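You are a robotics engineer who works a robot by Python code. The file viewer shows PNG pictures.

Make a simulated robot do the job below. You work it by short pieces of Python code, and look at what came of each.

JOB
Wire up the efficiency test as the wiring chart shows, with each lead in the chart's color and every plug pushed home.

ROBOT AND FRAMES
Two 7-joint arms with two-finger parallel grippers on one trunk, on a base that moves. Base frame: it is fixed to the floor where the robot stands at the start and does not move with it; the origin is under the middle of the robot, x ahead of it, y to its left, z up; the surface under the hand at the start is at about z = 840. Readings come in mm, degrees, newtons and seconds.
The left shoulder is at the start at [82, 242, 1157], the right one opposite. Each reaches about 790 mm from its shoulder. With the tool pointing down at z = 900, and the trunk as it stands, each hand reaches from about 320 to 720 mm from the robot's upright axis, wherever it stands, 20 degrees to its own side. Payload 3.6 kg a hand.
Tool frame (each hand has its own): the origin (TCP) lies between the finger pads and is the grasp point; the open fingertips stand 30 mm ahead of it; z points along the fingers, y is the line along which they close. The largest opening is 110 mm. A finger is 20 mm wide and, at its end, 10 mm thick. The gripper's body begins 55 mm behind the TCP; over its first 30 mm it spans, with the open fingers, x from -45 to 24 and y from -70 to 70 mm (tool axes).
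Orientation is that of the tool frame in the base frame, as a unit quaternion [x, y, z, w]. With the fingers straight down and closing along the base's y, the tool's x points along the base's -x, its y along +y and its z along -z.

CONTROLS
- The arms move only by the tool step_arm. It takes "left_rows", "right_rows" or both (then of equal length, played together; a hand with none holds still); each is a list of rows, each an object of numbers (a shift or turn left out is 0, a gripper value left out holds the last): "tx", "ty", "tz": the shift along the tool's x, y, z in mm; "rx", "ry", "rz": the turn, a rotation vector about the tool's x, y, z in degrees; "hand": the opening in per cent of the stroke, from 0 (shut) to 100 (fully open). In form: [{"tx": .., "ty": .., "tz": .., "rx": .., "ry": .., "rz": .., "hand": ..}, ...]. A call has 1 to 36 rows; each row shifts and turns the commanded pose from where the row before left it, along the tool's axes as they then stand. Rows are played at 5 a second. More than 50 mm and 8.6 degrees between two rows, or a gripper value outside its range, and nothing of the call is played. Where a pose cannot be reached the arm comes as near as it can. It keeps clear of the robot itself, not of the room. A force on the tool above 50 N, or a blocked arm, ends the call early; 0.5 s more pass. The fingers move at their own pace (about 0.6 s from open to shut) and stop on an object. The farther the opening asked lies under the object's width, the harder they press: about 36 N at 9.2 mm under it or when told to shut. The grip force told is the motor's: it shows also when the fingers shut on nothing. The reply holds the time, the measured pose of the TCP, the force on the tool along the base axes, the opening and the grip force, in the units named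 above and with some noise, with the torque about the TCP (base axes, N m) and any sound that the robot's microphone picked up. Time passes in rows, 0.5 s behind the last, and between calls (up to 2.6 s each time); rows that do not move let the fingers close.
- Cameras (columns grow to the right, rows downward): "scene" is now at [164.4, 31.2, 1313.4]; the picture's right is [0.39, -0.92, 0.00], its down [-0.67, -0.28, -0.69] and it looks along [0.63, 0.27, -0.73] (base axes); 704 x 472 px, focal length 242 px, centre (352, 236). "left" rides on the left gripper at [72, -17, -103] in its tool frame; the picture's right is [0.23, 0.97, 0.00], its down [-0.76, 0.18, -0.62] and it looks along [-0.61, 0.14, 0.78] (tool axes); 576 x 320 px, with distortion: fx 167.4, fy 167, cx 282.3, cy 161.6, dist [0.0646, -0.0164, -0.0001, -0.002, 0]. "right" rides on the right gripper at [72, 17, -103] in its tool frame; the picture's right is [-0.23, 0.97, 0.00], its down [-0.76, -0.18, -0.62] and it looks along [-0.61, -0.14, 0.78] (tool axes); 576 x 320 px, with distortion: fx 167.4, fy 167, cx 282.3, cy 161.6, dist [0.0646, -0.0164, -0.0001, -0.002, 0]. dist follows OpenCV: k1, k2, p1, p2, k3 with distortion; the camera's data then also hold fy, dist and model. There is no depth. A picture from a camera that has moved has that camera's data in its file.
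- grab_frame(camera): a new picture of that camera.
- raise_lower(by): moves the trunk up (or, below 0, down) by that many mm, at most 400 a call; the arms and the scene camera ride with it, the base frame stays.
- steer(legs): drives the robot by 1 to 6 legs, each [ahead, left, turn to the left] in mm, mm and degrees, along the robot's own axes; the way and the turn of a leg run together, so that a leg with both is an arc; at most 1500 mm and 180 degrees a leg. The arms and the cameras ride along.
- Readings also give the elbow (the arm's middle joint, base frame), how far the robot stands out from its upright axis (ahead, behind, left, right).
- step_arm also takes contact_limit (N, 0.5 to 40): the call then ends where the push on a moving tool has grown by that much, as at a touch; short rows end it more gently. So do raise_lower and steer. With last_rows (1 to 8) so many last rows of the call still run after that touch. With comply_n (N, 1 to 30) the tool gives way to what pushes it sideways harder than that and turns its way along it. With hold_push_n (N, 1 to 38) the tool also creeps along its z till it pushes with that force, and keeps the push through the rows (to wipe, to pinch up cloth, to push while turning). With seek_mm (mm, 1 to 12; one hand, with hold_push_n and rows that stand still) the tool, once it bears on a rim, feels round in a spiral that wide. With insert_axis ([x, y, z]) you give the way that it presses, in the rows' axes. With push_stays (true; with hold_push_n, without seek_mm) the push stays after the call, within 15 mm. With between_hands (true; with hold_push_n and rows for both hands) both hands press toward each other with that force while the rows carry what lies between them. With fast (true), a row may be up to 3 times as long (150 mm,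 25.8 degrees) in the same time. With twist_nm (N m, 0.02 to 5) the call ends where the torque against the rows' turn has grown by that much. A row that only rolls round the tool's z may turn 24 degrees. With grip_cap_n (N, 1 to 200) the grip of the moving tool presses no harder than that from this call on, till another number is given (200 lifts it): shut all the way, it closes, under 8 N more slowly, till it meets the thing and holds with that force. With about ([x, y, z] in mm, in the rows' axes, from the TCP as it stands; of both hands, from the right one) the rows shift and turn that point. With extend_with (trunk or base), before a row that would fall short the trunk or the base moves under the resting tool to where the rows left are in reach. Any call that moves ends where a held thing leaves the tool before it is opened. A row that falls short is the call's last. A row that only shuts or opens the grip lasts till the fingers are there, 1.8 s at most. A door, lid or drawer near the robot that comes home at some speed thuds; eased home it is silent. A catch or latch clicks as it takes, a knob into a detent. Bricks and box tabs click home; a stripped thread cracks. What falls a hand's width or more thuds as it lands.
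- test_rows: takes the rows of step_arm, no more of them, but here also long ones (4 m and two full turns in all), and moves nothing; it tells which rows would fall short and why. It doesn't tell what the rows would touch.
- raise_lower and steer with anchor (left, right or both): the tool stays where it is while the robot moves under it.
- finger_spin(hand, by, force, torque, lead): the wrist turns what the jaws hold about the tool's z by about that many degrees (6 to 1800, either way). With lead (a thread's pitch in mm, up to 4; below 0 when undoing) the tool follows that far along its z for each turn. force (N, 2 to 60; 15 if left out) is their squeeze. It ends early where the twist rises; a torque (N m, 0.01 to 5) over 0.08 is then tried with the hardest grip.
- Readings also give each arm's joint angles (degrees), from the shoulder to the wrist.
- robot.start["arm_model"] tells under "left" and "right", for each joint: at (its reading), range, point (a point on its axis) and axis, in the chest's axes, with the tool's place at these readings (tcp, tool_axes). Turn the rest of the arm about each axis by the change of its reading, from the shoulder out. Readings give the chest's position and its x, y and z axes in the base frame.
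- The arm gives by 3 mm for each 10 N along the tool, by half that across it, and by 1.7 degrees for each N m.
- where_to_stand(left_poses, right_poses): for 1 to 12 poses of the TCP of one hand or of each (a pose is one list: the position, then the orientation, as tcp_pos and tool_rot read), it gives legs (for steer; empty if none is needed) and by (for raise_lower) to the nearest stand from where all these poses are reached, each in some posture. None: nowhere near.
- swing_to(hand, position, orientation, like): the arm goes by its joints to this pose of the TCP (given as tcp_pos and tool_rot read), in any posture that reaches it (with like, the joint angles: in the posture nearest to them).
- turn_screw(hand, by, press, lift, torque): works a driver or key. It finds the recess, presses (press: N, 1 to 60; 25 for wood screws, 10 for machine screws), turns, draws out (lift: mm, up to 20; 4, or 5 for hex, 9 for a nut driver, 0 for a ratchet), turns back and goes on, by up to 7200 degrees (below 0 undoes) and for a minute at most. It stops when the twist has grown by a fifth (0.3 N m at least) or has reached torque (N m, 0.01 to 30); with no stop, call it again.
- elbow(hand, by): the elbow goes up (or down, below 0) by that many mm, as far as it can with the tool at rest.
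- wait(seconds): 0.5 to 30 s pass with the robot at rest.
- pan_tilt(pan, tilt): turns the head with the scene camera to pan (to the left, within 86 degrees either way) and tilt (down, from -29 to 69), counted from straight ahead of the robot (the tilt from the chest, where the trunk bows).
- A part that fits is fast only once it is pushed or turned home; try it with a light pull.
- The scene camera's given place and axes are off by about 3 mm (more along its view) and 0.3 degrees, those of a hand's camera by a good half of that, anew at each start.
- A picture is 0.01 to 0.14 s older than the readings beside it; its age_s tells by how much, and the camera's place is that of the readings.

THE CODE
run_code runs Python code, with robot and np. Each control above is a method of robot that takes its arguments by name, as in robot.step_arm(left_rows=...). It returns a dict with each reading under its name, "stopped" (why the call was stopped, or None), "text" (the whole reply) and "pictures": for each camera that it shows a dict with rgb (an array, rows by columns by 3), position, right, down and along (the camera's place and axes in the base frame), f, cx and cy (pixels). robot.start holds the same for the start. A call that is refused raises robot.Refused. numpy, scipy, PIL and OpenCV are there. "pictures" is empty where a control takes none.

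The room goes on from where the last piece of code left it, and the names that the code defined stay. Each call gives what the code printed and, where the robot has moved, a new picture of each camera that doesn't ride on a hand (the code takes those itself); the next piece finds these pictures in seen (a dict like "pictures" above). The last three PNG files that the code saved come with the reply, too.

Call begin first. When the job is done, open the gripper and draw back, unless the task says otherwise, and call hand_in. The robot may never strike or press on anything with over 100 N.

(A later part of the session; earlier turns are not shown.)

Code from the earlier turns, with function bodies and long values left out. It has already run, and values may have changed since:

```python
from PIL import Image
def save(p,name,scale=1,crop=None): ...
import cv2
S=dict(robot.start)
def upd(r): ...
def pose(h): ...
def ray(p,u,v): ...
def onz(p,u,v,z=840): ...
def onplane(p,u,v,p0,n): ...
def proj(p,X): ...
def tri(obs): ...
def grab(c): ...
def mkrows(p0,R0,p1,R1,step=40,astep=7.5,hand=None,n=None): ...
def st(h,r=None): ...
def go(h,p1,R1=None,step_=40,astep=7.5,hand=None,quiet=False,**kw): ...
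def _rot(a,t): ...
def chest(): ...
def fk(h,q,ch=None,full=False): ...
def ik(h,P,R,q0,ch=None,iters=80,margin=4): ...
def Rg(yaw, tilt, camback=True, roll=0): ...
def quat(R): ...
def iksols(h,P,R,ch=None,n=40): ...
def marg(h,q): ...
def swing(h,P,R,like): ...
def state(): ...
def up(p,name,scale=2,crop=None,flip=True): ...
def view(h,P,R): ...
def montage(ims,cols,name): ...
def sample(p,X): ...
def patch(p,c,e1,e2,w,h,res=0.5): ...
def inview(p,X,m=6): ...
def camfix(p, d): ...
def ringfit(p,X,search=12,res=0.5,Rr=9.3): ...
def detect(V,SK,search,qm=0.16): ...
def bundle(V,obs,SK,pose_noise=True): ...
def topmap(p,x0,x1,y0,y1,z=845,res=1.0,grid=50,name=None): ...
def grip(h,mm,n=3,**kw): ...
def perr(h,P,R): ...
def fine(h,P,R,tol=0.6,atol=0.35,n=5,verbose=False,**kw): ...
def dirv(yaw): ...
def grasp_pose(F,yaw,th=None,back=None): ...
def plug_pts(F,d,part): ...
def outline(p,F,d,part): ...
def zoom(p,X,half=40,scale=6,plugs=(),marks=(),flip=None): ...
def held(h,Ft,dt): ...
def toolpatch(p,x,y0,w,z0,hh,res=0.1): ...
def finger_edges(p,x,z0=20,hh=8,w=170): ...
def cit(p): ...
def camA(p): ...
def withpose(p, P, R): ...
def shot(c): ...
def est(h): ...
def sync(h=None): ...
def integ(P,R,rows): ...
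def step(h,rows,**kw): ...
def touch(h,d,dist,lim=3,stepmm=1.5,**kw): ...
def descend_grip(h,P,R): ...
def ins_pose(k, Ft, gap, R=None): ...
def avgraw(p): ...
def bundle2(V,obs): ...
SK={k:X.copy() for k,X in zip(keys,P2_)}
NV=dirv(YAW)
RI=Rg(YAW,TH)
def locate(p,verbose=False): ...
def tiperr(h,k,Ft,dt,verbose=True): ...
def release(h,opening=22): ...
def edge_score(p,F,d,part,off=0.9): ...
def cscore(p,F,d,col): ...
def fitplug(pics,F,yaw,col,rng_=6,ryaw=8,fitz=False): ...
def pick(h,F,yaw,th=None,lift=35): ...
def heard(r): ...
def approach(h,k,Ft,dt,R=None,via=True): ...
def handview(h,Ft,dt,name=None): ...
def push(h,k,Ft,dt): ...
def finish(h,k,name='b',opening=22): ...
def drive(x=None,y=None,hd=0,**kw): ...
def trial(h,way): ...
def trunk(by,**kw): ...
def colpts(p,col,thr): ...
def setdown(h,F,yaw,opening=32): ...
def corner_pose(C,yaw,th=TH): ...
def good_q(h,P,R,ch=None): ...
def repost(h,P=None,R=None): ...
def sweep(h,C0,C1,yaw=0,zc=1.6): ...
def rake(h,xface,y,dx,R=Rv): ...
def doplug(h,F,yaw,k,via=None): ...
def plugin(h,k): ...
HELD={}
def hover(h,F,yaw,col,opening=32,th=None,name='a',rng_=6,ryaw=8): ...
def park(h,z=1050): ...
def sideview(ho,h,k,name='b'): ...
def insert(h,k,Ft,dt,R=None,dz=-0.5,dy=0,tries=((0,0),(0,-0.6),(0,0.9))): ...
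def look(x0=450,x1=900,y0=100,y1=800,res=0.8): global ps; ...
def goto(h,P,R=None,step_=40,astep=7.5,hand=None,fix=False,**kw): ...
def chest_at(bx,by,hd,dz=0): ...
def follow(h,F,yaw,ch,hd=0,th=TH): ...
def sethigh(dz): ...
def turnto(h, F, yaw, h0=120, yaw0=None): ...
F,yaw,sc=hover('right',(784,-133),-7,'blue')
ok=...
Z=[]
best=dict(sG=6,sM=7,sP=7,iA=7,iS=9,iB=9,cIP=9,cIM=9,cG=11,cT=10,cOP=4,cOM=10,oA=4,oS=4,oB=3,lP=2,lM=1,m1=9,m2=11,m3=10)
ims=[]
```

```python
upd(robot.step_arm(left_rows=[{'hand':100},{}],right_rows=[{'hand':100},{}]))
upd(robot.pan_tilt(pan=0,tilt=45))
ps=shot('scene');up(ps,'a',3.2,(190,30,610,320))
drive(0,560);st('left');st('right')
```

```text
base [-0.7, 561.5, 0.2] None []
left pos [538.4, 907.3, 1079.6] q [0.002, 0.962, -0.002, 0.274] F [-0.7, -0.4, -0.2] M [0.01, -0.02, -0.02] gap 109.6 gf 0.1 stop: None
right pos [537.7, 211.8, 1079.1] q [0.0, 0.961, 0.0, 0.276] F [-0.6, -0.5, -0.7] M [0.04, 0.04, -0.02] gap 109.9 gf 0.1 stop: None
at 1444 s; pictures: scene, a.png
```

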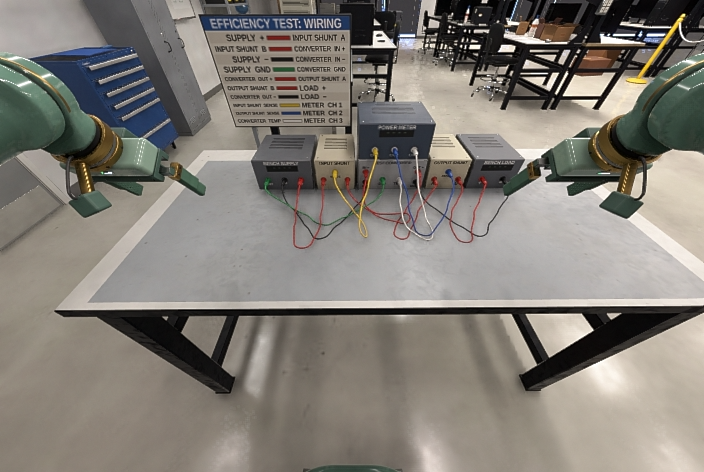

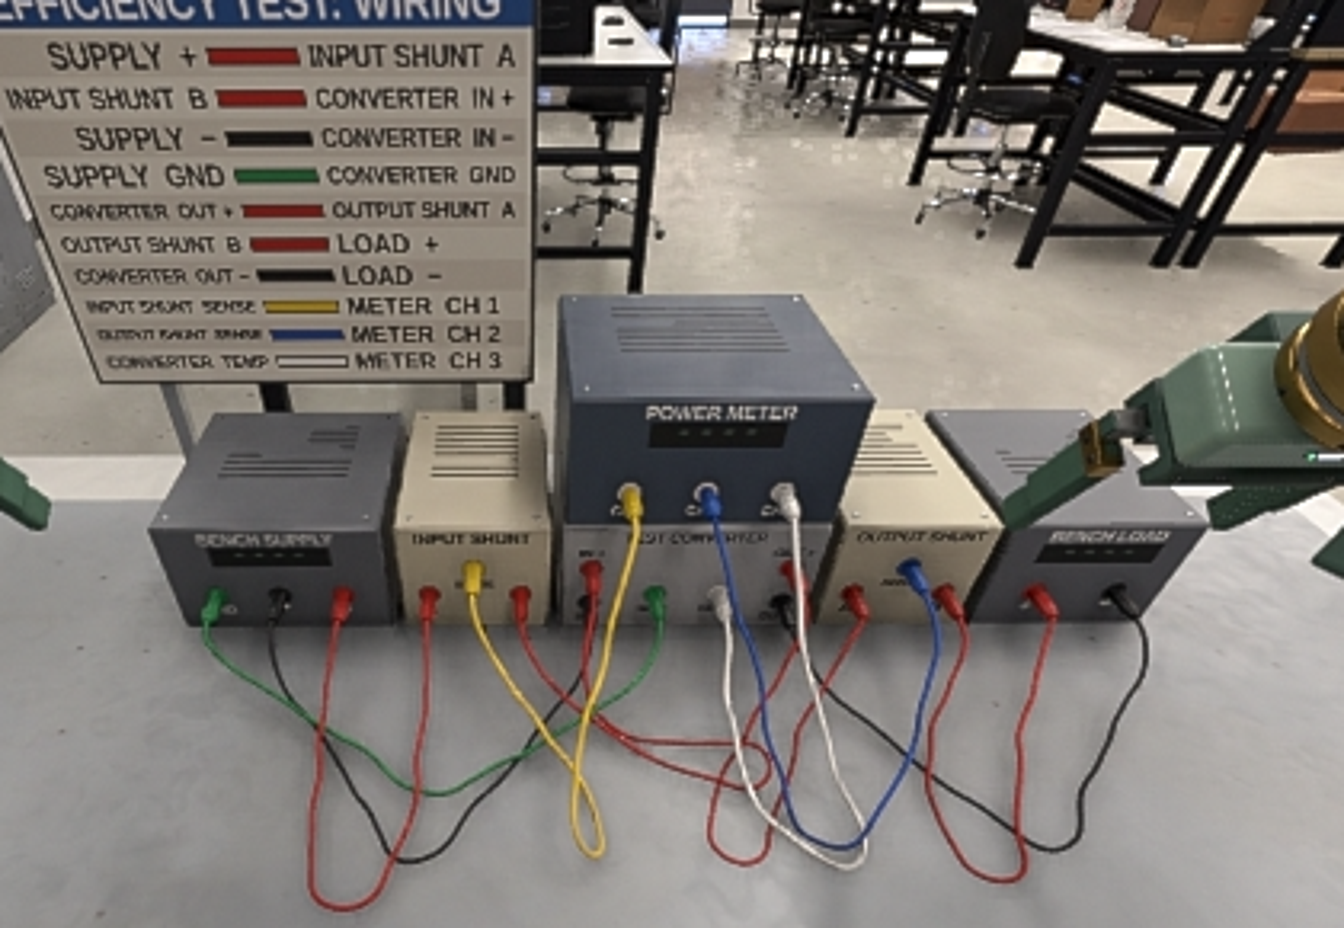

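Request:
hand_in()

```text
Handed in.
```

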